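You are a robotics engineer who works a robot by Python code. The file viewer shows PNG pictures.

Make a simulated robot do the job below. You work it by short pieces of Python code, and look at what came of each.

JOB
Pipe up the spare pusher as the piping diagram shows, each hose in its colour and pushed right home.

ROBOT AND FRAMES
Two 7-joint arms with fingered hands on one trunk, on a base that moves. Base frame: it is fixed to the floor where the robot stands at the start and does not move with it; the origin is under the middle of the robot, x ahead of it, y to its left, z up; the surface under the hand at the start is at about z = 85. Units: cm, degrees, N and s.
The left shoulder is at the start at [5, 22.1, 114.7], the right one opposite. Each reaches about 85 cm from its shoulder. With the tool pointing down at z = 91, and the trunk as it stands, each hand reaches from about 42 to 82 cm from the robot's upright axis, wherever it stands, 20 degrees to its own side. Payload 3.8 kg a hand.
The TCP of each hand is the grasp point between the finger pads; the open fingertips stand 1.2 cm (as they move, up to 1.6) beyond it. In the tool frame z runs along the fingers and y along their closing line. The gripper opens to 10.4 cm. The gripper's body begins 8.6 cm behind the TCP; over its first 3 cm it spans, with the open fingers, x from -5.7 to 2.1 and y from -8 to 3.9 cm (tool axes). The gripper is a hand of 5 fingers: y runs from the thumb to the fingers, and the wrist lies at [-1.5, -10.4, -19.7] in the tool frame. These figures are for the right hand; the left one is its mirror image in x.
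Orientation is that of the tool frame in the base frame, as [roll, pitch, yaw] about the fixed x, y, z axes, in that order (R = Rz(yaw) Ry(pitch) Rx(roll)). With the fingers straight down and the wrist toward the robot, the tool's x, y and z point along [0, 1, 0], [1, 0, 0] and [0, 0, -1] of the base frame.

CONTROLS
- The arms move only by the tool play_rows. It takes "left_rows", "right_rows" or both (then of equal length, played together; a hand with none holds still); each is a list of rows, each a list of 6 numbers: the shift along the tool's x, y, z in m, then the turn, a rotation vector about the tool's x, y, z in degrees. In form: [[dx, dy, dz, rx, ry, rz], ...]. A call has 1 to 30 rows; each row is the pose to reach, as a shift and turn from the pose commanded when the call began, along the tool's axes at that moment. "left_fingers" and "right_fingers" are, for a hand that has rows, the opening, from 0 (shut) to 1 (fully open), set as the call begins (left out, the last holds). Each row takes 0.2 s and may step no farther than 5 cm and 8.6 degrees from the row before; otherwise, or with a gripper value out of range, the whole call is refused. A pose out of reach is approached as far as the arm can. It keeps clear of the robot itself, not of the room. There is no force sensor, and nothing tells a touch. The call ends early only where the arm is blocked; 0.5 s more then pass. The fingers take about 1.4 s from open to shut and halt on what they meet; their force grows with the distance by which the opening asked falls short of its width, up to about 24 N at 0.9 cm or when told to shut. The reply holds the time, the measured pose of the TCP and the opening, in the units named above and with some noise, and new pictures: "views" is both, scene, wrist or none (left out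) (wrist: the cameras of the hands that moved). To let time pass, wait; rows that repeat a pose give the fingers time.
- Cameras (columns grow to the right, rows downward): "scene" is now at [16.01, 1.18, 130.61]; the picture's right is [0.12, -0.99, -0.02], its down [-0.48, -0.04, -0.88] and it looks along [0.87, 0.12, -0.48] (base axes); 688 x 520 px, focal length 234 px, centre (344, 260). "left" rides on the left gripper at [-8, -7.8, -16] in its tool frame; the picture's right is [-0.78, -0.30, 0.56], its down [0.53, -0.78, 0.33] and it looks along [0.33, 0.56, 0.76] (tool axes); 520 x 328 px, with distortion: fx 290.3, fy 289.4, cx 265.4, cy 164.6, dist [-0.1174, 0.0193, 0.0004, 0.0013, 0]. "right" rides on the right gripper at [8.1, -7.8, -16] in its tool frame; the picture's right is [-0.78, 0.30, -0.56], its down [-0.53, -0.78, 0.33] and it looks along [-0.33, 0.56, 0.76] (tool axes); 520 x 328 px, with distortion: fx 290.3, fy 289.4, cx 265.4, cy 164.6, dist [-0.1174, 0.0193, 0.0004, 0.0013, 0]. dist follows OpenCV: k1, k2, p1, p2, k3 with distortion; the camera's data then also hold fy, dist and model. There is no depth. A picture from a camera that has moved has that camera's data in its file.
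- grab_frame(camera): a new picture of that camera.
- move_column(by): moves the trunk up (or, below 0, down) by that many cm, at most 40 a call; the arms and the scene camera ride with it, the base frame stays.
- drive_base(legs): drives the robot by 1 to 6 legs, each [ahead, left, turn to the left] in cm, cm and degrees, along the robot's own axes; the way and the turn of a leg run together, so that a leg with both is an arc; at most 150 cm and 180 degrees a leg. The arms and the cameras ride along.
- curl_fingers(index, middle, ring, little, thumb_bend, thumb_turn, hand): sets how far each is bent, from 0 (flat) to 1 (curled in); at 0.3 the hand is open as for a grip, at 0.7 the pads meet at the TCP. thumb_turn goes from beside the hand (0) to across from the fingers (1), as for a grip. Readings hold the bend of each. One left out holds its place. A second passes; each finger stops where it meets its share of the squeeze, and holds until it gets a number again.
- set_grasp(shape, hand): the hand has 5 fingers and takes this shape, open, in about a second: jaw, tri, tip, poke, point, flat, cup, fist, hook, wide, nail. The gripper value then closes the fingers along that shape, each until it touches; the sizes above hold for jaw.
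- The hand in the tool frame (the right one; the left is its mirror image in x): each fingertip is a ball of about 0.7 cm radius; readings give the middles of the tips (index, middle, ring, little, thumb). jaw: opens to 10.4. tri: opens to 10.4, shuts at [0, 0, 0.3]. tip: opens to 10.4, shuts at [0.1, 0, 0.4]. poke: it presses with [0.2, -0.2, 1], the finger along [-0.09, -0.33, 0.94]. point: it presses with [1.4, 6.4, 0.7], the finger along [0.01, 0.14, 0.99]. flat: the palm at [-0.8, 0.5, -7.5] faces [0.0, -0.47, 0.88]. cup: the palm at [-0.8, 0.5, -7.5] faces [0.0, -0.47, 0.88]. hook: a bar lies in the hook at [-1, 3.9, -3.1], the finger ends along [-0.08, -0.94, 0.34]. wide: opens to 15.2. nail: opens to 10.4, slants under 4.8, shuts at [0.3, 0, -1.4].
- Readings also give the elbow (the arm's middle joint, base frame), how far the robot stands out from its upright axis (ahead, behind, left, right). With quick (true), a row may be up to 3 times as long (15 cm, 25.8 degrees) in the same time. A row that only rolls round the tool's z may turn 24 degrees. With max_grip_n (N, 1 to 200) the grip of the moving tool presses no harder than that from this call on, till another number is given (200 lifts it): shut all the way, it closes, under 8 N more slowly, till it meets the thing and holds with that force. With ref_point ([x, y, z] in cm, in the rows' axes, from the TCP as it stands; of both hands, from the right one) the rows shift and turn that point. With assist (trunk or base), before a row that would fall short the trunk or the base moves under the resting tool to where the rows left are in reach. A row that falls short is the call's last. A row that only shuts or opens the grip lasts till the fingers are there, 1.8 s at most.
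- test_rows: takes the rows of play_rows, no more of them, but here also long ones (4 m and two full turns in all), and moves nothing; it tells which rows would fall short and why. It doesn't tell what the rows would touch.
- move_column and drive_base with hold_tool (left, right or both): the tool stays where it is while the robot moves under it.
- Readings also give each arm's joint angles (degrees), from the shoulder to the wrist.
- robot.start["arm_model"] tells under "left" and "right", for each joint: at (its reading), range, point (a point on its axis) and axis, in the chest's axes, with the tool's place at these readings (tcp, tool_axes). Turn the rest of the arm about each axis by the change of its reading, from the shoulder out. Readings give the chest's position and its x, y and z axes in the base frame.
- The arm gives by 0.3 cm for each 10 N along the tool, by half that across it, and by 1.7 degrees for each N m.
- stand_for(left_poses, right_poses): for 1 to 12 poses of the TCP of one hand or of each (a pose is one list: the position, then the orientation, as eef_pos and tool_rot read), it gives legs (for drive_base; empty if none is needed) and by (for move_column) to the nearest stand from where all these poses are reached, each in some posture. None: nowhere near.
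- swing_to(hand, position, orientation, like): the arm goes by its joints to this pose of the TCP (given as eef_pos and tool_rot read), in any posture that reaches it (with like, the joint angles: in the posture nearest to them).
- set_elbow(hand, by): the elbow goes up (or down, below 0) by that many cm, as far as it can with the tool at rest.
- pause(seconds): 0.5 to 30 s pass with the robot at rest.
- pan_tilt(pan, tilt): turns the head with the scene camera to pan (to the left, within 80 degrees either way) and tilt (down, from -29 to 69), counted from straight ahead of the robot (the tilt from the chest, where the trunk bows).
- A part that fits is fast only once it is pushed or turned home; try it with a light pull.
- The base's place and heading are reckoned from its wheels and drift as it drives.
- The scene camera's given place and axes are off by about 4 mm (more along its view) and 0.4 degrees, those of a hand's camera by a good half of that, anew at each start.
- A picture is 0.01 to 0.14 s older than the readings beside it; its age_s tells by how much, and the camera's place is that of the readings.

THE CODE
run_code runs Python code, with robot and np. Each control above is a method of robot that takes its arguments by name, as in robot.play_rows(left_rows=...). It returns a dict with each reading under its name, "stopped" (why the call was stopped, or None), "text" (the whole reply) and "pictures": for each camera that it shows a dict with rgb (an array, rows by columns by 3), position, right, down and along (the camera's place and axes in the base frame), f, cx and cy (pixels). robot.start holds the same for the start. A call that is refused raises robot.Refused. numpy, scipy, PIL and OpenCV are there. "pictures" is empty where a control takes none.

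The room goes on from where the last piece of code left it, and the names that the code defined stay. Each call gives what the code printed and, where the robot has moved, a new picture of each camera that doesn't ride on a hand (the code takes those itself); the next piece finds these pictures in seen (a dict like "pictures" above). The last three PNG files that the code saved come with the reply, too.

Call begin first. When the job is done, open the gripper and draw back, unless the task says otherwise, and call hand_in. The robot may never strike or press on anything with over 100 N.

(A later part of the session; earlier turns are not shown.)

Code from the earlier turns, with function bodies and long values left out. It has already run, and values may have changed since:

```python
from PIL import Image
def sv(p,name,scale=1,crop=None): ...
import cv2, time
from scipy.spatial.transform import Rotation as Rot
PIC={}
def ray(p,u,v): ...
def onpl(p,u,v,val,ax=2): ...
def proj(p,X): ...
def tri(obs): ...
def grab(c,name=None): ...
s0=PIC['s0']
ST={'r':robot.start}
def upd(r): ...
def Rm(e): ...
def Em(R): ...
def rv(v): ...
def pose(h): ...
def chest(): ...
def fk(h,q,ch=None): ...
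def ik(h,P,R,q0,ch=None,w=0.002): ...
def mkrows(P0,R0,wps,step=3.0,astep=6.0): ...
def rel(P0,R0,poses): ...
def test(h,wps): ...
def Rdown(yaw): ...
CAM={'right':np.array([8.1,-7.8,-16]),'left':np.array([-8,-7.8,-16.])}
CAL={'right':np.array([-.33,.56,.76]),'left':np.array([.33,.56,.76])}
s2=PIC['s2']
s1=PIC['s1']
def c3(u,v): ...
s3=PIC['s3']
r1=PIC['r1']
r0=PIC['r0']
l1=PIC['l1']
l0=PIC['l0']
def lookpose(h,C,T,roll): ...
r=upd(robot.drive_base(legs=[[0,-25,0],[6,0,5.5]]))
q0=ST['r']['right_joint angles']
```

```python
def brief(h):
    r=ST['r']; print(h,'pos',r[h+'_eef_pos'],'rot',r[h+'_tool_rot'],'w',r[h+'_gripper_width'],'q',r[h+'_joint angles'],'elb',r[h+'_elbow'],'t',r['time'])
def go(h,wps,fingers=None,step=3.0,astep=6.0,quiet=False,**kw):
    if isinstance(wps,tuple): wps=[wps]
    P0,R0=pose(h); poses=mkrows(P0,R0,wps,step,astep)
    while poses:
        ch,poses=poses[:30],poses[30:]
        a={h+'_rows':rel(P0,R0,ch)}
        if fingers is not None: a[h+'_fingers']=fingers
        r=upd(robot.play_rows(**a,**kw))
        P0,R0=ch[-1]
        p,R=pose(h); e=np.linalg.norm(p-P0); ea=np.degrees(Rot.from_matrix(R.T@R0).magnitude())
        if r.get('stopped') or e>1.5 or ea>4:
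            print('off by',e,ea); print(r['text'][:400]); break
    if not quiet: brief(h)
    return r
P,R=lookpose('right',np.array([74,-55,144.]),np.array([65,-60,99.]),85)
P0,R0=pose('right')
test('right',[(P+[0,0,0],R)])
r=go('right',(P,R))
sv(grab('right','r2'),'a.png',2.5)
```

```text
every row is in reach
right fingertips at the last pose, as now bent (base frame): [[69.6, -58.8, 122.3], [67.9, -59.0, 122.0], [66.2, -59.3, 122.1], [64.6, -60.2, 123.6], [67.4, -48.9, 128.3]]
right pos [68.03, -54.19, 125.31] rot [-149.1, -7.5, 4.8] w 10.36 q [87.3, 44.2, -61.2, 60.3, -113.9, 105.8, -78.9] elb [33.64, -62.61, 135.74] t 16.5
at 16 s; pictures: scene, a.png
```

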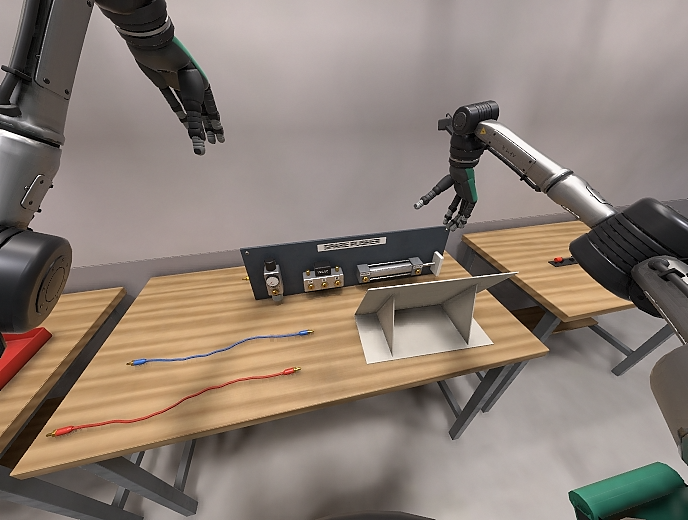

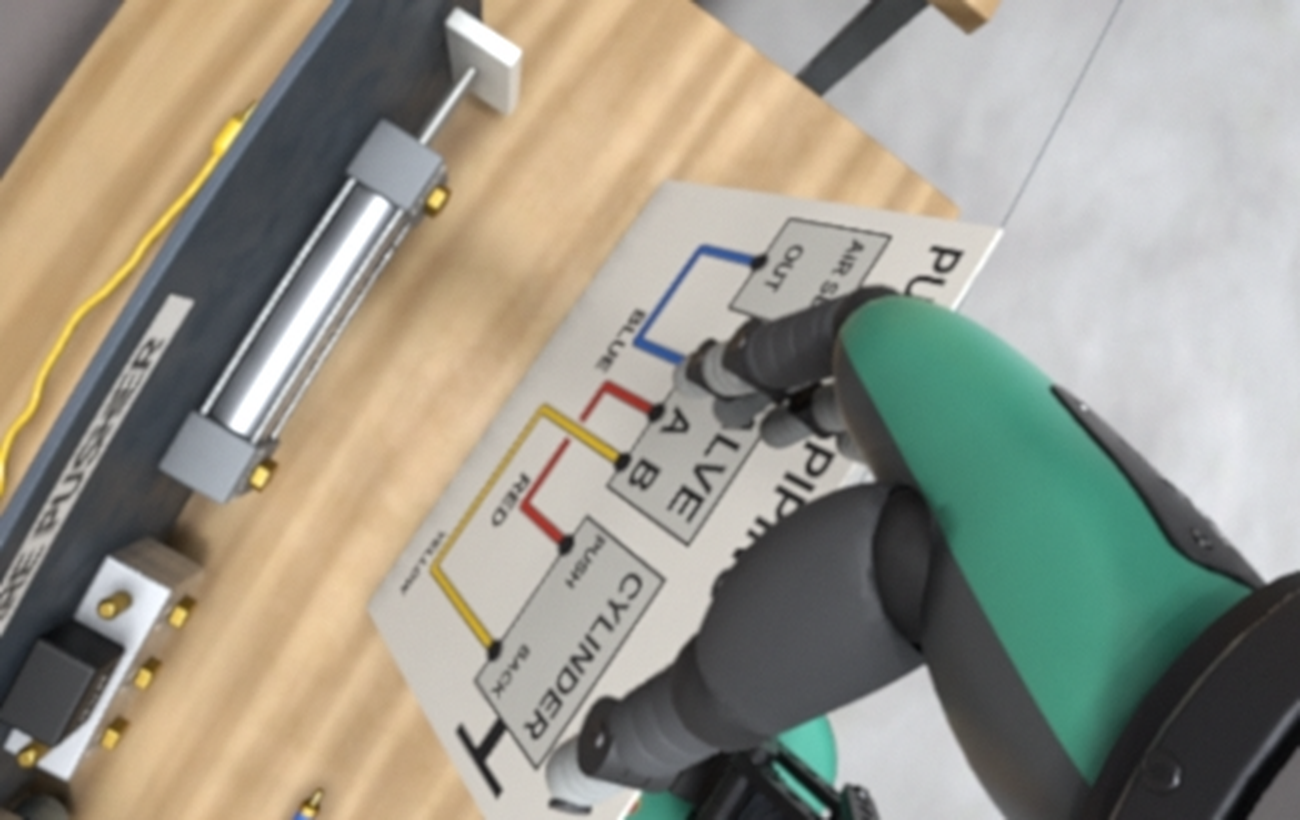

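```python
P,R=lookpose('right',np.array([74,-57,146.]),np.array([50,-63,99.]),85)
print(P,Em(R))
test('right',[(P,R)])
r=go('right',(P,R))
p=grab('right','r3'); sv(p,'a.png',2.5)
def ortho(p,O,U,V,w,h,s):
    uu,vv=np.meshgrid(np.arange(int(w*s))/s,np.arange(int(h*s))/s)
    X=O+uu[...,None]*U+vv[...,None]*V
    m=proj(p,X.reshape(-1,3)).reshape(uu.shape+(2,)).astype(np.float32)
    return cv2.remap(np.asarray(p['rgb']),m[...,0],m[...,1],cv2.INTER_CUBIC)
TR=np.array([59.67,-78.33,111.2]);TL=np.array([56.76,-35.65,111.55]);BL=np.array([70.93,-34.78,86.45])
U=(TL-TR)/np.linalg.norm(TL-TR);V=(BL-TL)/np.linalg.norm(BL-TL)
Image.fromarray(ortho(p,TR-3*U-3*V,U,V,49,35,20)).save('b.png')
```

```text
[ 62.51 -57.05 130.18] [-137.88    7.91   25.73]
every row is in reach
right fingertips at the last pose, as now bent (base frame): [[64.4, -60.6, 126.2], [62.9, -61.3, 126.3], [61.5, -62.3, 126.8], [60.9, -63.8, 128.5], [61.1, -52.6, 134.1]]
right pos [62.45, -56.89, 130.26] rot [-138.1, 7.7, 25.6] w 10.36 q [107.0, 37.3, -90.9, 33.6, -88.8, 115.4, -113.1] elb [34.85, -59.04, 142.93] t 17.9
at 18 s; pictures: scene, a.png, b.png
```

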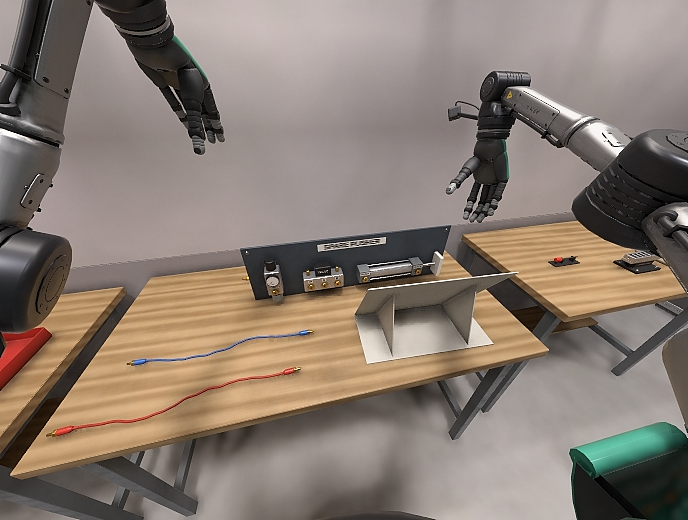

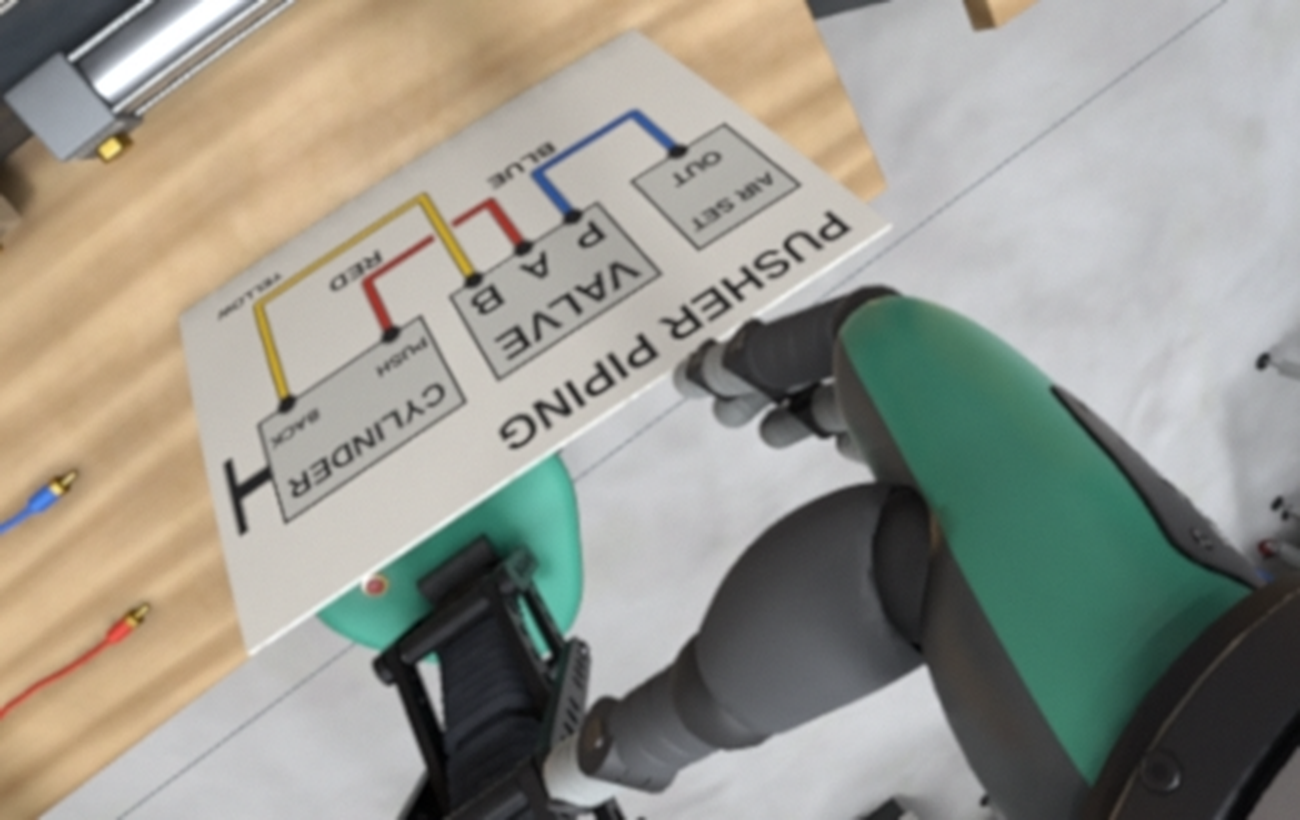

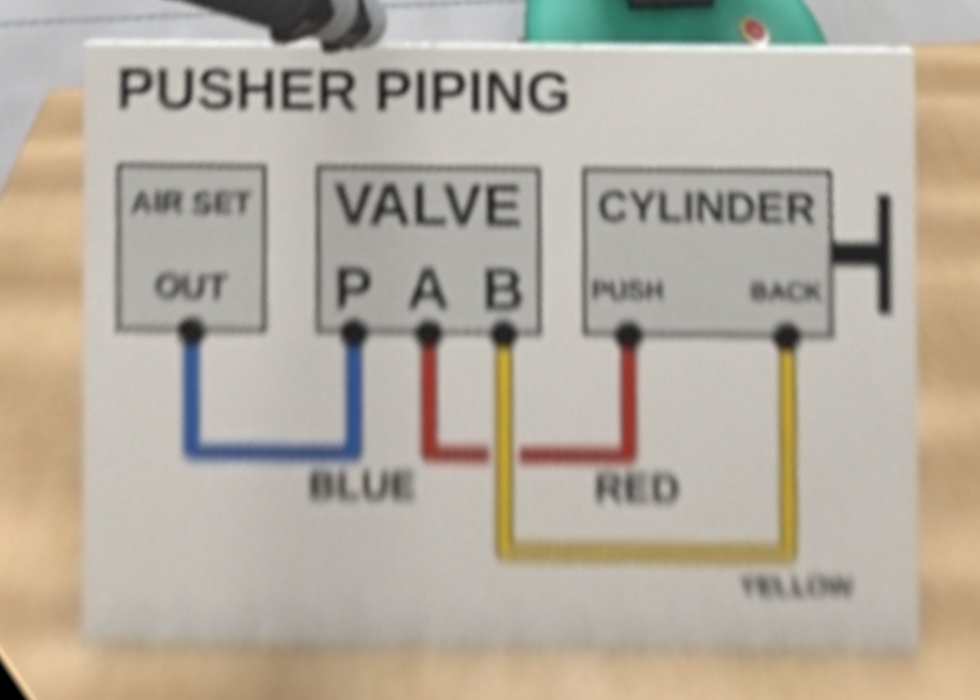

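```python
q0=ST['r']['right_joint angles']
for C,T in (([78,-42,146],[86,-32,86]),):
  for roll in range(0,360,20):
    P,R=lookpose('right',np.array(C,float),np.array(T,float),roll)
    best=min((ik('right',P,R,q) for q in (q0,[87,44,-61,60,-114,105,-79])),key=lambda s:s[1]+s[2])
    if best[1]+best[2]<3: print(C,roll,P,Em(R),best)
```

```text
[78, -42, 146] 0 [ 77.37 -36.87 127.14] [-137.99  -30.18   25.01] (array([ 96.1 ,  27.62, -81.45,  41.04, -86.59,  71.99, -98.02]), np.float64(0.00040414102930513656), np.float64(0.0012861398045299365))
[78, -42, 146] 20 [ 78.23 -35.94 127.41] [-134.2   -27.68    3.61] (array([  86.58,   24.45,  -57.5 ,   47.53, -115.08,   80.99,  -72.53]), np.float64(0.0005477075273979447), np.float64(0.00033887714395420816))
[78, -42, 146] 40 [ 79.35 -35.36 127.65] [-131.75  -24.16  -17.03] (array([  88.66,   19.93,  -59.67,   44.57, -120.69,   83.87,  -50.47]), np.float64(0.0005542508932768484), np.float64(0.000588563199503959))
[78, -42, 146] 60 [ 80.62 -35.21 127.85] [-130.85  -20.09  -36.94] (array([100.8 ,  11.68, -90.29,  29.03, -97.46,  79.32, -31.99]), np.float64(0.0009923600598231465), np.float64(0.002653263750492596))
[78, -42, 146] 340 [ 76.9  -38.04 126.88] [-142.65  -31.28   46.96] (array([  97.65,   14.57,  -78.83,   11.24,  -79.09,   77.43, -135.63]), np.float64(0.10846365887241396), np.float64(0.1676762314240332))
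at 18 s; pictures: none, as the robot has not moved
```

```python
P,R=lookpose('right',np.array([78,-42,146.]),np.array([80,-38,86.]),10)
r=go('right',(P,R))
sv(grab('right','r4'),'a.png',2.5)
P,R=lookpose('right',np.array([76,-25,146.]),np.array([78,-22,86.]),25)
test('right',[(P,R)])
print(P,Em(R),pose('left')[0])
```

```text
right pos [75.3, -39.35, 126.94] rot [-141.1, -22.7, 34.5] w 10.36 q [98.4, 23.5, -81.9, 30.8, -85.9, 81.8, -111.8] elb [37.58, -52.55, 140.0] t 20.0
every row is in reach
right fingertips at the last pose, as now bent (base frame): [[77.3, -25.0, 123.5], [75.9, -25.5, 122.7], [74.4, -26.3, 122.4], [72.9, -28.0, 123.3], [70.9, -17.6, 130.0]]
[ 73.72 -21.74 126.85] [-141.5   -22.08   20.8 ] [ 60.91  -6.73 144.55]
at 20 s; pictures: scene, a.png
```

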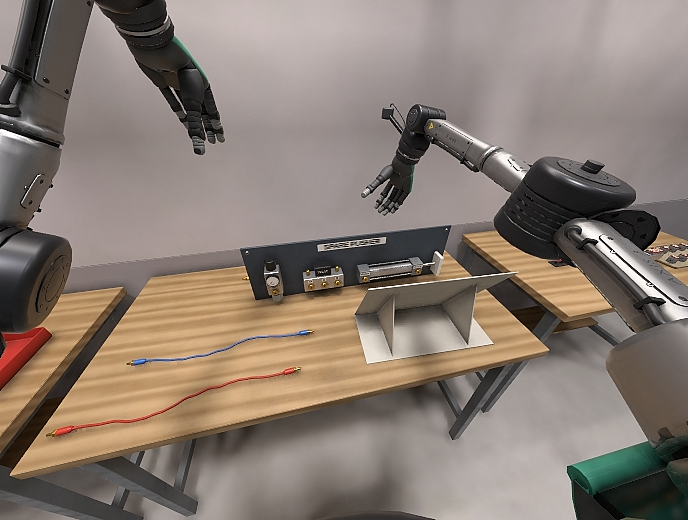

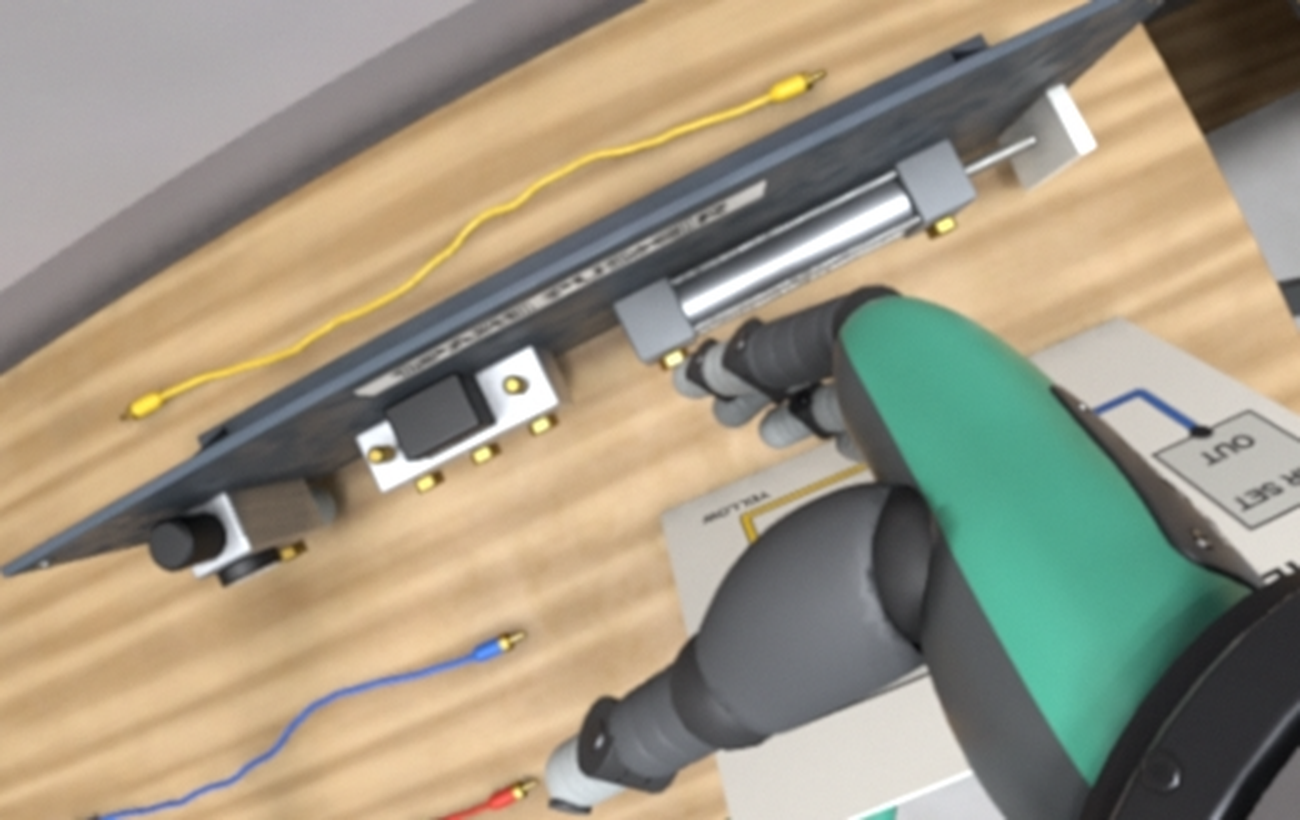

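```python
r4=PIC['r4']
for n,(u,v) in dict(yL=(122,416),yLb=(165,397),yR=(826,75),yRb=(768,97),footL=(198,438),footR=(980,36),bR=(525,635),standBL=(662,508),standBR=(1120,318)).items(): print(n,onpl(r4,u/2.5,v/2.5,86.5))
r=go('right',[(np.array([60,-40,135.]),Rdown(-30)),(np.array([47,-33,128.]),Rdown(20)@rv([-25,0,0]))])
for sh in ('tri','tip','nail','jaw'):
    r=upd(robot.set_grasp(shape=sh,hand='right')); print(sh,'open',r['right_gripper_width'],r['right_bend'],r['right_fingertips'])
    for f in (0.3,0.14):
        r=upd(robot.play_rows(right_rows=[[0]*6]*3,right_fingers=f)); print('  ',f,r['right_gripper_width'],r['right_bend'],r['right_fingertips'])
    PIC['sh_'+sh]=(grab('scene'),grab('right'),grab('left'))
W=Image.new('RGB',(1600,1000))
for i,sh in enumerate(('tri','tip','nail','jaw')):
    s,rr,l=PIC['sh_'+sh]; u,v=proj(s,pose('right')[0]).astype(int)
    W.paste(Image.fromarray(s['rgb']).crop((u-60,v-110,u+73,v+40)).resize((400,450),Image.LANCZOS),(400*i,0))
    W.paste(Image.fromarray(rr['rgb']).crop((200,80,400,328)).resize((400,496),Image.LANCZOS),(400*i,450))
W.save('a.png')
```

```text
yL [96.39 10.25 86.5 ]
yLb [96.39  5.08 86.5 ]
yR [101.21 -60.31  86.5 ]
yRb [101.11 -55.11  86.5 ]
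footL [91.62  3.01 86.5 ]
footR [100.05 -73.81  86.5 ]
bR [ 65.46 -20.3   86.5 ]
standBL [ 71.87 -35.06  86.5 ]
standBR [ 73.74 -76.04  86.5 ]
off by 1.7197674261364475 5.636684896721179
time: 24.0
left_eef_pos: [60.91, -6.7, 144.55]
left_tool_rot: [-180.0, 0.0, 95.7]
left_gripper_width: 10.35
left_shape: jaw
left_bend: [0.3, 0.3, 0.3, 0.3, 0.3, 0.97]
left_fingertips: [[-0.57, 5.81, 0.36], [1.11, 5.89, 0.39], [2.85, 6.02, -0.02], [4.33, 5.75, -1.88], [0.06, -5.87, 0.12]]
left_joint angles: [90.9, 12.0, -32.0, 71.7, 35.5, -113.9, 27.7]
left_elbow: [33.34, 5.0, 138.28]
right_eef_pos
right pos [48.54, -33.42, 128.64] rot [157.3, -0.8, 104.9] w 10.36 q [111.5, 69.4, -94.1, 143.8, -129.0, 70.3, -105.2] elb [23.92, -71.12, 139.91] t 24.0
tri open 10.17 [0.31, 0.3, 0.93, 0.92, 0.3, 0.97] [[0.82, 5.8, 0.29], [-0.88, 5.85, 0.4], [-2.5, -0.7, -5.19], [-3.63, -0.88, -5.48], [-0.01, -5.87, 0.2]]
   0.3 3.07 [0.58, 0.58, 0.95, 0.96, 0.58, 1.0] [[1.0, 2.16, 0.35], [-0.81, 2.19, 0.41], [-2.48, -0.69, -5.47], [-3.6, -0.81, -6.24], [0.09, -2.25, 0.29]]
   0.14 1.4 [0.65, 0.65, 0.95, 0.96, 0.64, 1.0] [[0.86, 1.46, 0.43], [-0.95, 1.4, 0.41], [-2.48, -0.69, -5.47], [-3.66, -0.81, -6.23], [-0.02, -1.4, 0.26]]
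tip open 9.35 [0.32, 0.92, 0.95, 0.96, 0.35, 0.98] [[-0.03, 5.5, 0.36], [-0.89, -0.4, -4.49], [-2.51, -0.71, -5.6], [-3.66, -0.81, -6.23], [0.03, -5.83, 0.22]]
   0.3 3.06 [0.58, 0.93, 0.95, 0.96, 0.59, 1.0] [[0.05, 2.2, 0.43], [-0.93, -0.36, -4.7], [-2.43, -0.71, -5.52], [-3.6, -0.84, -6.16], [-0.03, -2.33, 0.25]]
   0.14 1.22 [0.64, 0.93, 0.95, 0.96, 0.65, 1.0] [[0.07, 1.39, 0.43], [-0.93, -0.36, -4.7], [-2.54, -0.68, -5.59], [-3.6, -0.84, -6.16], [-0.02, -1.52, 0.37]]
nail open 9.77 [0.31, 0.93, 0.95, 0.96, 0.31, 0.99] [[-0.04, 5.67, 0.3], [-0.93, -0.36, -4.7], [-2.54, -0.68, -5.59], [-3.6, -0.84, -6.16], [-0.01, -5.89, 0.21]]
   0.3 3.12 [0.7, 0.93, 0.95, 0.96, 0.5, 1.0] [[0.17, 2.33, -1.32], [-0.93, -0.36, -4.7], [-2.43, -0.65, -5.5], [-3.6, -0.84, -6.16], [0.17, -2.39, -1.57]]
   0.14 1.49 [0.73, 0.93, 0.95, 0.96, 0.5, 1.0] [[0.35, 1.56, -1.4], [-0.85, -0.34, -4.67], [-2.43, -0.65, -5.5], [-3.6, -0.84, -6.16], [0.32, -1.52, -1.42]]
jaw open 9.52 [0.32, 0.34, 0.37, 0.41, 0.21, 0.98] [[0.61, 5.73, 0.35], [-1.16, 5.32, 0.4], [-2.83, 5.02, 0.22], [-4.35, 4.73, -1.51], [0.12, -5.8, 0.21]]
   0.3 2.97 [0.58, 0.59, 0.58, 0.58, 0.58, 1.0] [[0.67, 2.32, 0.45], [-1.04, 2.27, 0.46], [-2.71, 2.3, 0.12], [-4.37, 2.49, -1.14], [0.0, -2.31, 0.33]]
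   0.14 1.43 [0.65, 0.65, 0.64, 0.64, 0.65, 1.0] [[0.61, 1.37, 0.47], [-1.13, 1.54, 0.38], [-2.73, 1.53, 0.01], [-4.24, 1.73, -1.28], [0.01, -1.47, 0.33]]
at 42 s; pictures: scene, a.png
```

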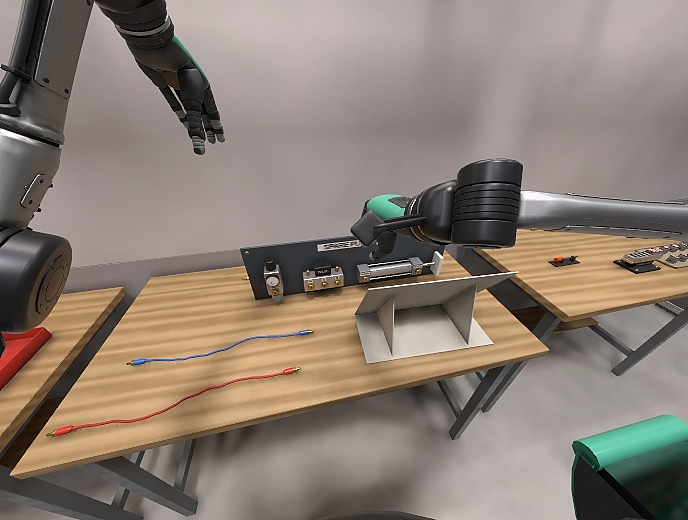

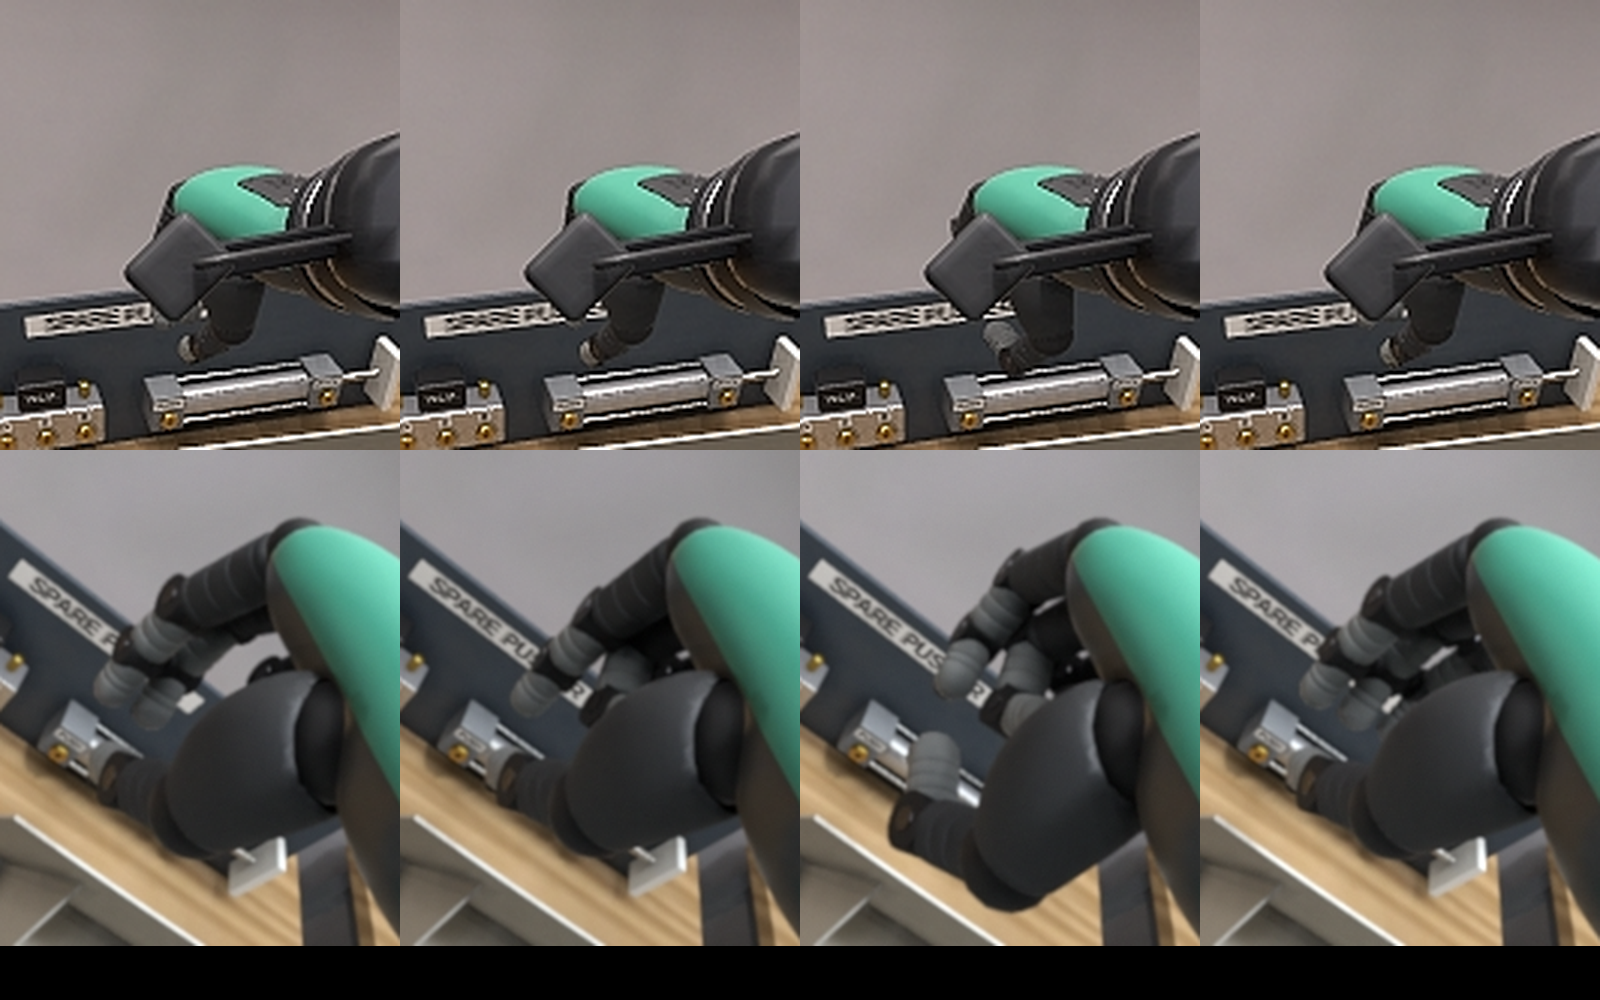

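```python
r=upd(robot.set_grasp(shape='tri',hand='right')); r=upd(robot.set_grasp(shape='tri',hand='left'))
r=go('right',[(np.array([58,-42,135.]),Rdown(0))])
r=upd(robot.pan_tilt(pan=0,tilt=62)); PIC['s4']=r['pictures']['scene']; sv(PIC['s4'],'a.png',2)
print(r['text'])
```

```text
right pos [58.17, -42.03, 134.98] rot [-179.7, 0.0, 90.5] w 10.26 q [119.0, 57.0, -92.3, 103.5, -98.4, 84.5, -128.7] elb [27.92, -67.7, 144.35] t 45.5
time: 46.8
left_eef_pos: [60.75, -6.61, 144.46]
left_tool_rot: [-180.0, 0.0, 95.7]
left_gripper_width: 10.19
left_shape: tri
left_bend: [0.31, 0.3, 0.95, 0.96, 0.3, 0.97]
left_fingertips: [[-0.79, 5.8, 0.32], [0.92, 5.94, 0.44], [2.48, -0.68, -5.52], [3.57, -0.81, -6.09], [0.01, -5.96, 0.16]]
left_joint angles: [91.1, 12.0, -32.0, 71.5, 35.5, -113.9, 27.7]
left_elbow: [33.34, 5.0, 138.28]
right_eef_pos: [57.95, -42.09, 134.93]
right_tool_rot: [180.0, 0.1, 90.4]
right_gripper_width: 10.26
right_shape: tri
right_bend: [0.3, 0.3, 0.95, 0.96, 0.3, 0.97]
right_fingertips: [[0.89, 5.87, 0.35], [-0.85, 5.89, 0.35], [-2.48, -0.68, -5.46], [-3.65, -0.87, -6.2], [-0.03, -6.02, 0.19]]
right_joint angles: [119.0, 57.1, -92.4, 103.8, -98.6, 84.5, -128.5]
right_elbow: [27.43, -67.26, 143.99]
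trunk travel left (down, up): [-42.4, 3.3]
robot x, y, heading: [5.77, -24.3, 5.6]
stands out: [63.9, 37.8, 34.3, 51.8]
chest position: [3.14, -24.58, 135.31]
chest axes: [[0.9953, 0.0968, -0.0039], [-0.0968, 0.9953, 0.0], [0.0039, 0.0003, 1.0]]
head pan, tilt: [0.1, 62.1]
at 47 s; pictures: scene, a.png
```

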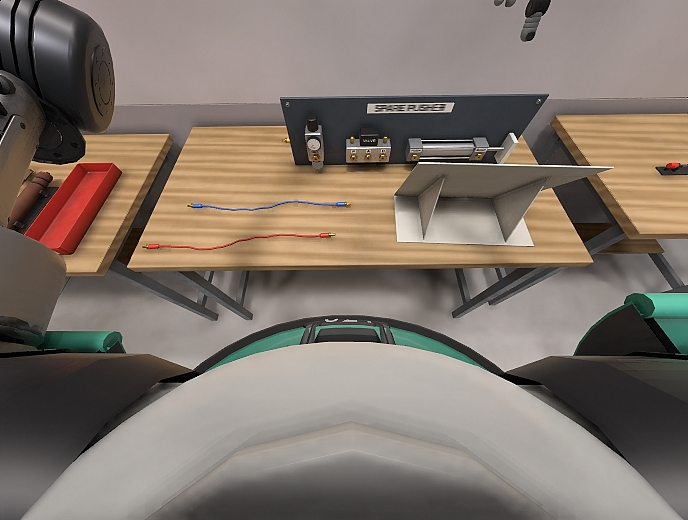

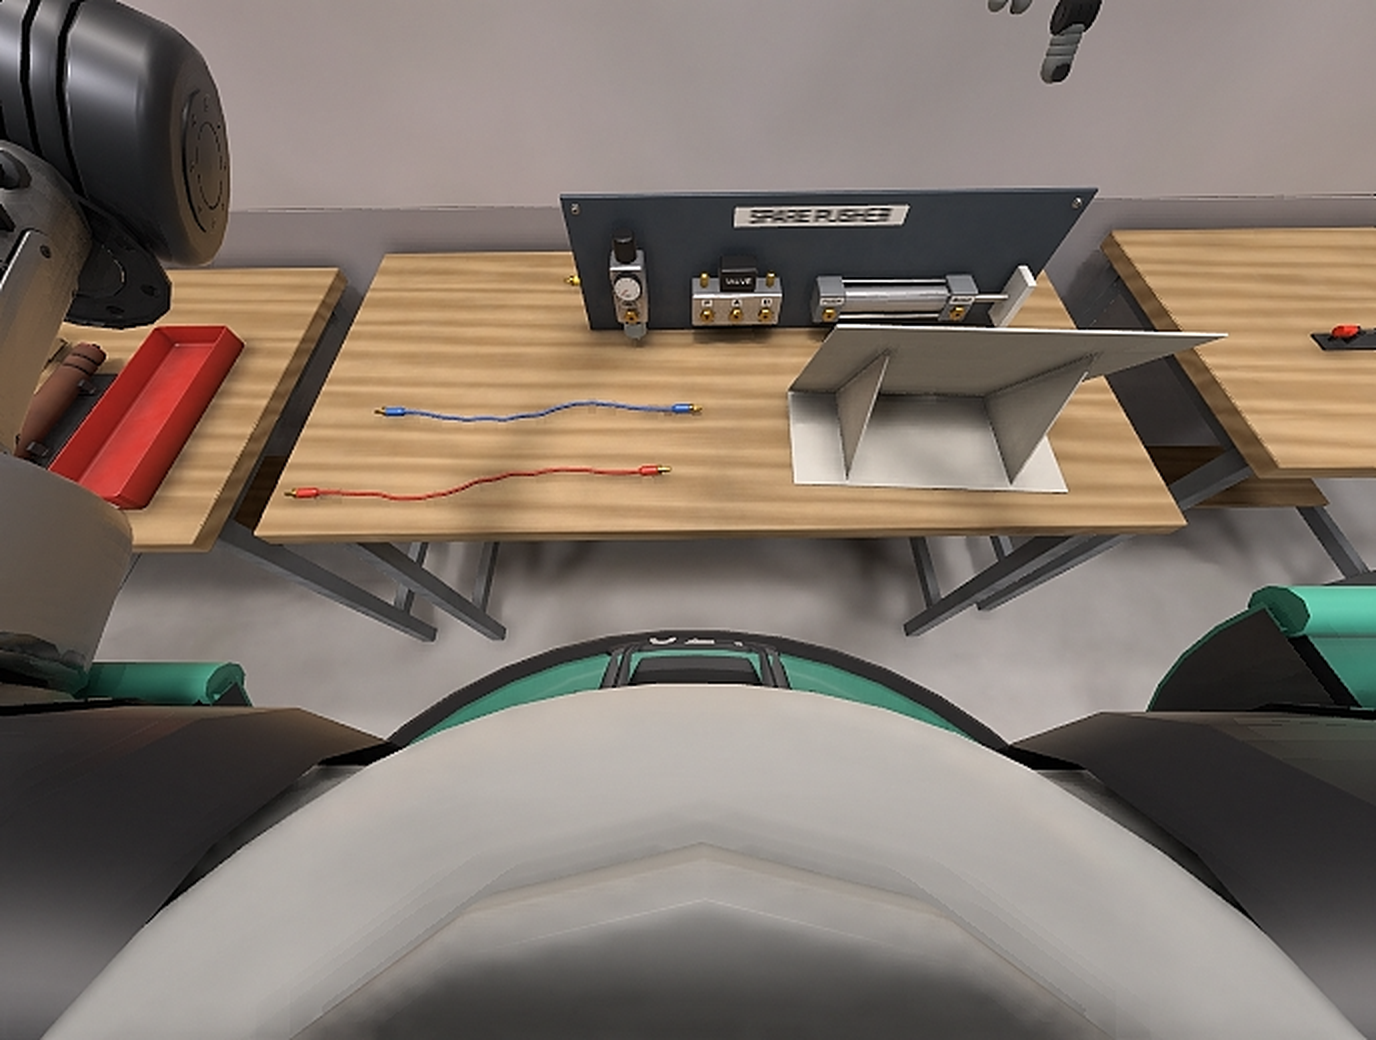

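```python
s4=PIC['s4']; r3=PIC['r3']; r2=PIC['r2']
print('legs',onpl(s4,251,319,0),onpl(s4,454,317,0))
for z in (20,30,40,50):
    print(z,'shelf s1',onpl(s1,150,487,z),onpl(s1,397,330,z),' s0',onpl(s0,688,468,z),onpl(s0,570,420,z),' s2',onpl(s2,*c3(790,808),z))
for z in (20,30,40):
    print(z,'base',[onpl(r3,u/2.5,v/2.5,z) for u,v in ((555,455),(583,560),(575,625),(320,612),(370,645),(375,585))])
print('estop',tri([(r3,150,234)]+[(r2,*np.array([790,880])/2.5)]))
sv(s1,'a.png',3,(80,280,520,520)); sv(s0,'b.png',3,(150,380,688,520))
```

```text
legs [42.11 37.67  0.  ] [ 55.82 -88.88   0.  ]
20 shelf s1 [65.7  32.06 20.  ] [ 80.74 -89.12  20.  ]  s0 [  69.57 -117.89   20.  ] [ 82.49 -86.97  20.  ]  s2 [ 81.12 -88.32  20.  ]
30 shelf s1 [61.06 28.72 30.  ] [ 74.74 -81.46  30.  ]  s0 [  64.72 -107.13   30.  ] [ 76.48 -79.    30.  ]  s2 [ 75.3  -80.48  30.  ]
40 shelf s1 [56.42 25.37 40.  ] [ 68.73 -73.8   40.  ]  s0 [ 59.88 -96.36  40.  ] [ 70.47 -71.03  40.  ]  s2 [ 69.49 -72.64  40.  ]
50 shelf s1 [51.78 22.02 50.  ] [ 62.72 -66.14  50.  ]  s0 [ 55.04 -85.6   50.  ] [ 64.46 -63.06  50.  ]  s2 [ 63.67 -64.8   50.  ]
20 base [array([ 12.87, -50.25,  20.  ]), array([-11.16, -43.63,  20.  ]), array([-24.5 , -34.45,  20.  ]), array([ 9.52,  4.15, 20.  ]), array([-2.55,  1.25, 20.  ]), array([ 8.48, -7.57, 20.  ])]
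30 base [array([ 17.7 , -50.78,  30.  ]), array([ -4.42, -44.67,  30.  ]), array([-16.7 , -36.22,  30.  ]), array([14.62, -0.69, 30.  ]), array([ 3.5 , -3.35, 30.  ]), array([ 13.66, -11.47,  30.  ])]
40 base [array([ 22.53, -51.3 ,  40.  ]), array([  2.31, -45.72,  40.  ]), array([ -8.91, -38.  ,  40.  ]), array([19.71, -5.52, 40.  ]), array([ 9.55, -7.95, 40.  ]), array([ 18.84, -15.38,  40.  ])]
estop (array([ 70.22, -53.82, 139.37]), array([0.32, 0.32]))
at 47 s; pictures: a.png, b.png
```

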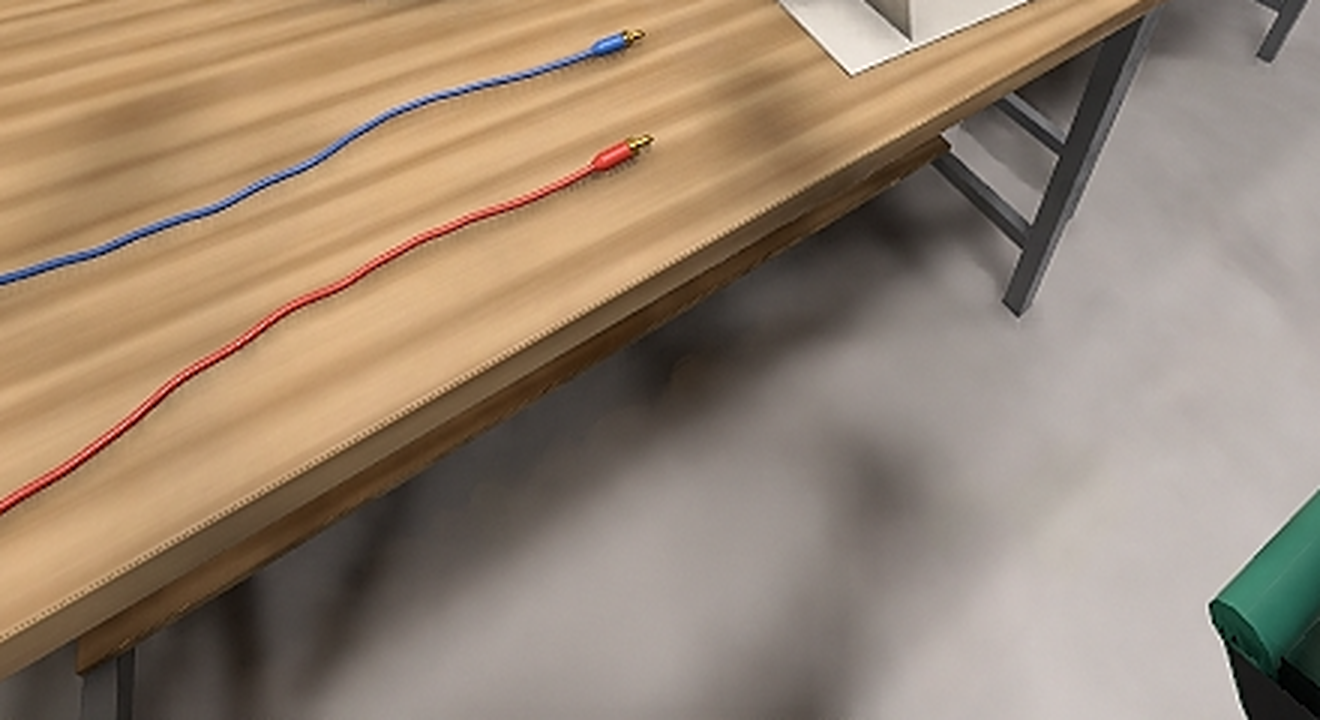

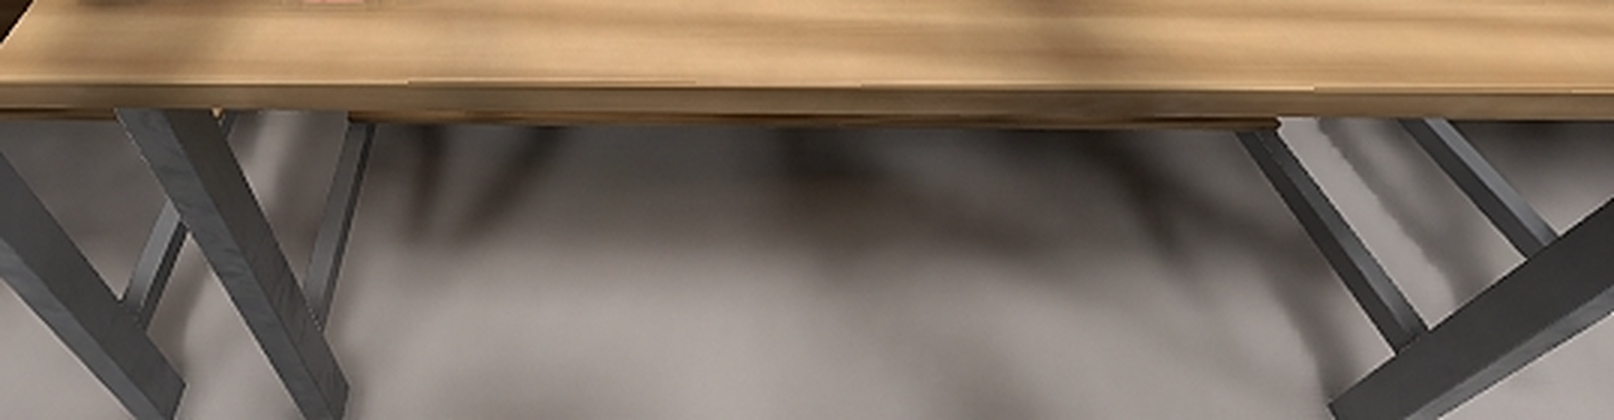

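```python
r=upd(robot.move_column(by=-8)); brief('right'); brief('left'); print(r['chest position'],r['chest axes'],r['stands out'])
q0=ST['r']['right_joint angles']
for C,T in (([38,-62,125],[15,-25,80]),([45,-55,135],[15,-25,80])):
  for roll in range(0,360,30):
    P,R=lookpose('right',np.array(C,float),np.array(T,float),roll)
    best=min((ik('right',P,R,q) for q in (q0,[87,44,-61,60,-114,105,-79])),key=lambda s:s[1]+s[2])
    if best[1]+best[2]<3: print(C,roll,P,Em(R),best[0])
```

```text
right pos [58.09, -42.1, 127.07] rot [180.0, 0.0, 90.5] w 10.26 q [100.2, 56.0, -66.9, 105.6, -107.5, 95.2, -130.1] elb [30.63, -67.04, 131.24] t 48.3
left pos [60.87, -6.59, 136.55] rot [-180.0, 0.0, 95.7] w 10.19 q [92.5, 13.0, -32.3, 74.1, 36.7, -115.1, 29.0] elb [34.01, 5.81, 129.96] t 48.3
[4.01, -24.54, 127.44] [[0.9947, 0.0967, -0.0341], [-0.0968, 0.9953, 0.0001], [0.0339, 0.0032, 0.9994]] [63.9, 37.8, 34.6, 52.3]
[38, -62, 125] 0 [ 27.56 -50.93 112.71] [-96.25 -30.4   35.08] [  96.53  123.06 -101.43  127.29  -42.71   86.81 -132.08]
[38, -62, 125] 30 [ 28.36 -49.4  113.56] [-99.01  -9.82  14.25] [ 94.6  128.98 -93.32 136.42 -47.56  84.06 -97.48]
[38, -62, 125] 60 [ 29.86 -48.21 113.78] [-108.85    8.46   -7.43] [ 91.69 127.36 -83.57 142.72 -51.25  83.77 -59.67]
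[38, -62, 125] 90 [ 31.64 -47.67 113.31] [-125.82   21.22  -33.62] [ 90.93 116.34 -77.21 143.   -54.15  88.63 -19.14]
[38, -62, 125] 120 [ 33.24 -47.94 112.27] [-148.06   24.59  -64.17] [ 81.81 103.17 -68.17 138.79 -54.38  93.7   17.42]
[38, -62, 125] 150 [ 34.23 -48.93 110.95] [-168.83   17.18  -93.46] [ 78.97  91.33 -68.52 130.23 -53.51 100.69  48.96]
[38, -62, 125] 180 [ 34.34 -50.38 109.7 ] [ 176.98    1.83 -117.63] [ 78.69  84.8  -73.53 120.72 -50.33 104.69  74.69]
[38, -62, 125] 210 [ 33.54 -51.91 108.85] [ 169.81  -17.67 -138.42] [ 77.43  83.11 -78.29 112.59 -45.6  105.64  97.14]
[38, -62, 125] 300 [ 28.66 -53.38 110.14] [-134.72  -62.91  109.74] [ -20.01   55.9    29.51  111.78  -52.16  114.   -171.  ]
[38, -62, 125] 330 [ 27.67 -52.39 111.46] [-104.02  -50.31   61.99] [  95.1   112.46 -105.34  117.99  -37.39   90.47 -164.66]
[45, -55, 135] 0 [ 33.36 -47.6  121.14] [-103.6   -29.44   51.39] [  94.61  100.5   -82.01  119.19  -37.55   93.37 -121.86]
[45, -55, 135] 30 [ 33.75 -45.86 121.88] [-105.38  -11.33   28.06] [ 96.56 104.   -76.62 127.06 -42.63  91.79 -86.51]
[45, -55, 135] 60 [ 34.93 -44.35 122.05] [-114.09    4.67    4.62] [ 96.68  99.97 -69.58 131.44 -47.42  94.49 -48.28]
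[45, -55, 135] 90 [ 36.58 -43.48 121.63] [-128.95   15.5   -21.97] [ 89.42  88.89 -58.34 130.74 -51.08 101.49  -9.38]
[45, -55, 135] 120 [ 38.28 -43.46 120.71] [-147.76   18.16  -51.42] [ 92.78  76.03 -62.43 125.24 -52.59 109.94  26.32]
[45, -55, 135] 150 [ 39.55 -44.32 119.55] [-165.37   11.68  -79.95] [ 99.42  67.75 -74.18 116.83 -50.25 114.    54.68]
[45, -55, 135] 180 [ 40.06 -45.82 118.45] [-177.69   -1.78 -104.98] [108.23  63.46 -90.59 107.89 -44.74 114.    77.12]
[45, -55, 135] 210 [ 39.67 -47.55 117.72] [ 176.44  -19.03 -127.86] [109.29  62.38 -98.5  100.6  -39.3  114.    99.68]
[45, -55, 135] 240 [ 38.49 -49.06 117.54] [ 178.34  -37.15 -152.72] [101.84  65.73 -94.59  96.74 -36.15 113.99 125.56]
[45, -55, 135] 300 [ 35.14 -49.95 118.88] [-136.46  -56.53  123.9 ] [  35.01   70.71  -19.18  102.27  -42.23  114.   -169.24]
[45, -55, 135] 330 [ 33.87 -49.09 120.05] [-111.81  -46.47   80.47] [  88.65   92.07  -81.25  110.17  -33.79   98.3  -153.54]
at 48 s; pictures: scene
```

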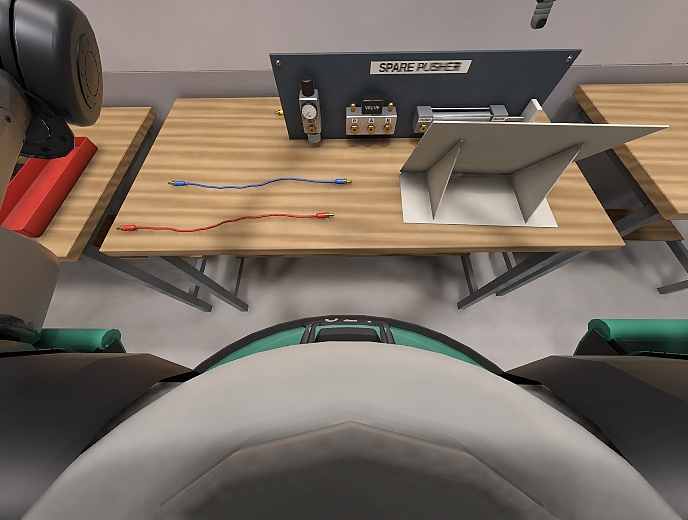

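```python
P,R=lookpose('right',np.array([40,-62,138.]),np.array([12,-28,85.]),30)
r=go('right',(P,R))
p=grab('right','r5')
im=np.ascontiguousarray(p['rgb']).copy(); im=cv2.resize(im,None,fx=2.5,fy=2.5,interpolation=cv2.INTER_CUBIC)
b=np.array([5.8,-24.3,0]); hd=np.radians(5.6); Ub=np.array([np.cos(hd),np.sin(hd),0])
for d,col in ((0,(255,0,0)),(10,(255,255,0)),(20,(0,0,255)),(30,(255,0,255))):
    for z in range(0,131,10):
        u,v=proj(p,b+Ub*d+[0,0,z])*2.5
        cv2.circle(im,(int(u),int(v)),6 if z==80 or z==90 else 3,col,-1)
Image.fromarray(im).save('a.png')
```

```text
right pos [29.08, -51.62, 125.22] rot [-103.0, -11.1, 22.1] w 10.26 q [92.1, 119.4, -67.1, 126.6, -34.1, 99.8, -90.5] elb [0.77, -73.98, 128.41] t 52.1
at 52 s; pictures: scene, a.png
```

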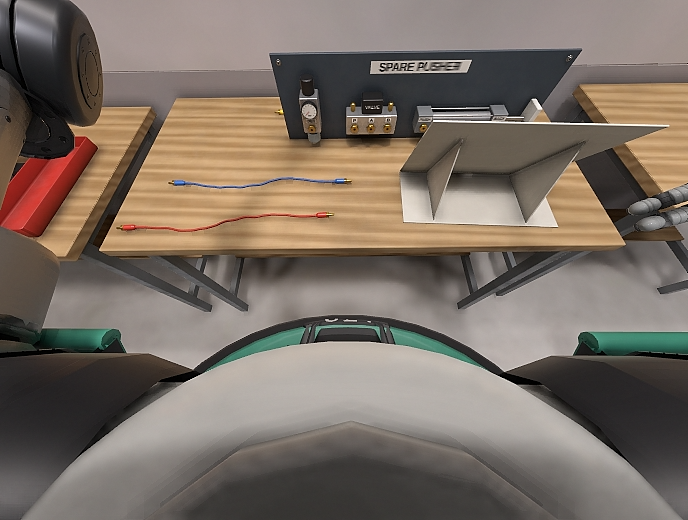

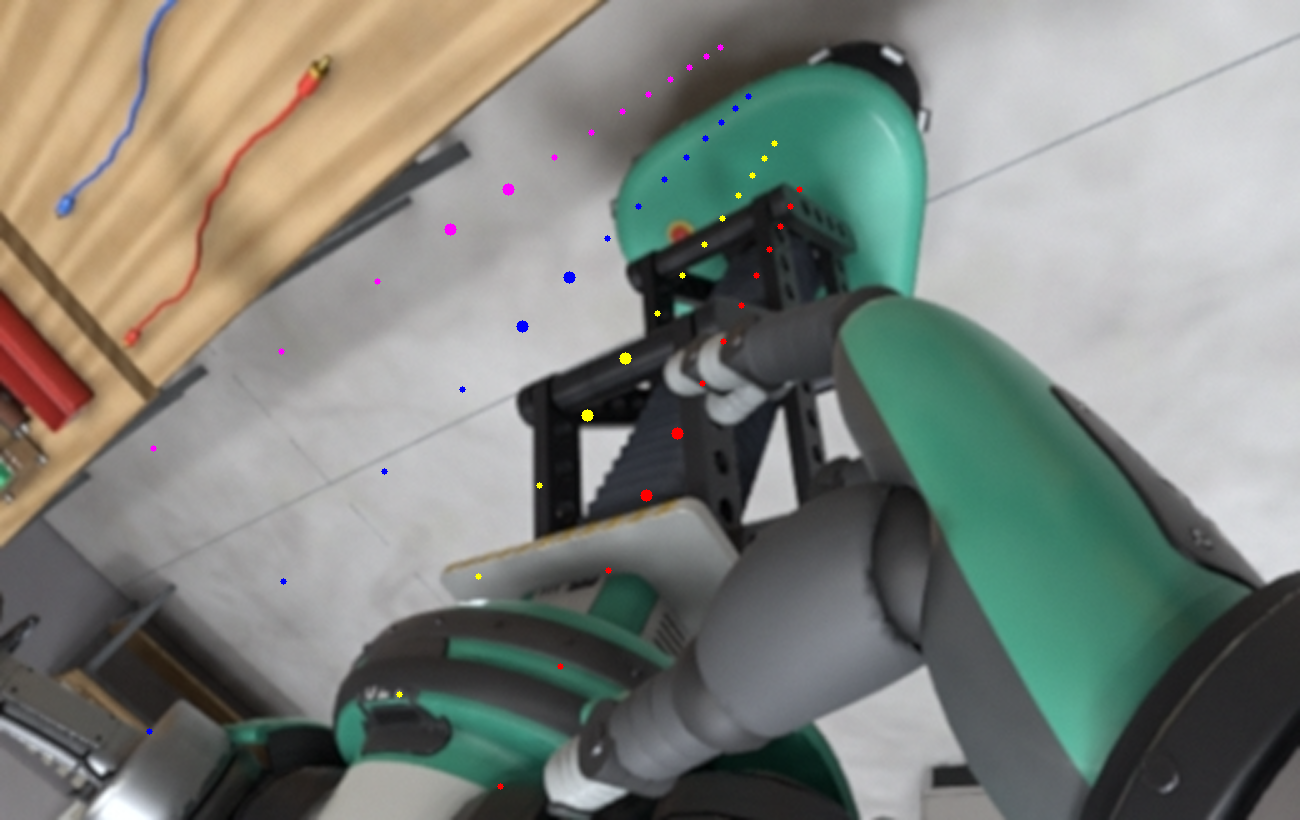

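```python
r=go('right',[(np.array([50,-55,130.]),Rdown(0))])
r=upd(robot.drive_base(legs=[[14,-3,-0.6]])); print(r['robot x, y, heading'],r['chest position'])
r=upd(robot.pan_tilt(pan=0,tilt=40)); PIC['s5']=r['pictures']['scene']; sv(PIC['s5'],'a.png',2)
brief('left'); brief('right')
```

```text
right pos [50.12, -54.56, 130.01] rot [-179.9, 0.3, 90.2] w 10.26 q [94.7, 78.8, -51.3, 114.8, -96.4, 99.2, -142.8] elb [20.84, -73.34, 129.46] t 55.7
[20.38, -26.25, 4.6] [18.37, -26.26, 127.31]
left pos [75.74, -9.25, 136.36] rot [180.0, 0.0, 94.7] w 10.19 q [92.6, 12.9, -32.3, 74.0, 36.7, -115.1, 28.9] elb [49.05, 3.55, 130.12] t 58.9
right pos [64.25, -57.12, 130.11] rot [180.0, 0.3, 89.3] w 10.26 q [94.6, 79.0, -51.3, 114.9, -96.5, 98.9, -142.7] elb [34.61, -75.65, 129.62] t 58.9
at 59 s; pictures: scene, a.png
```

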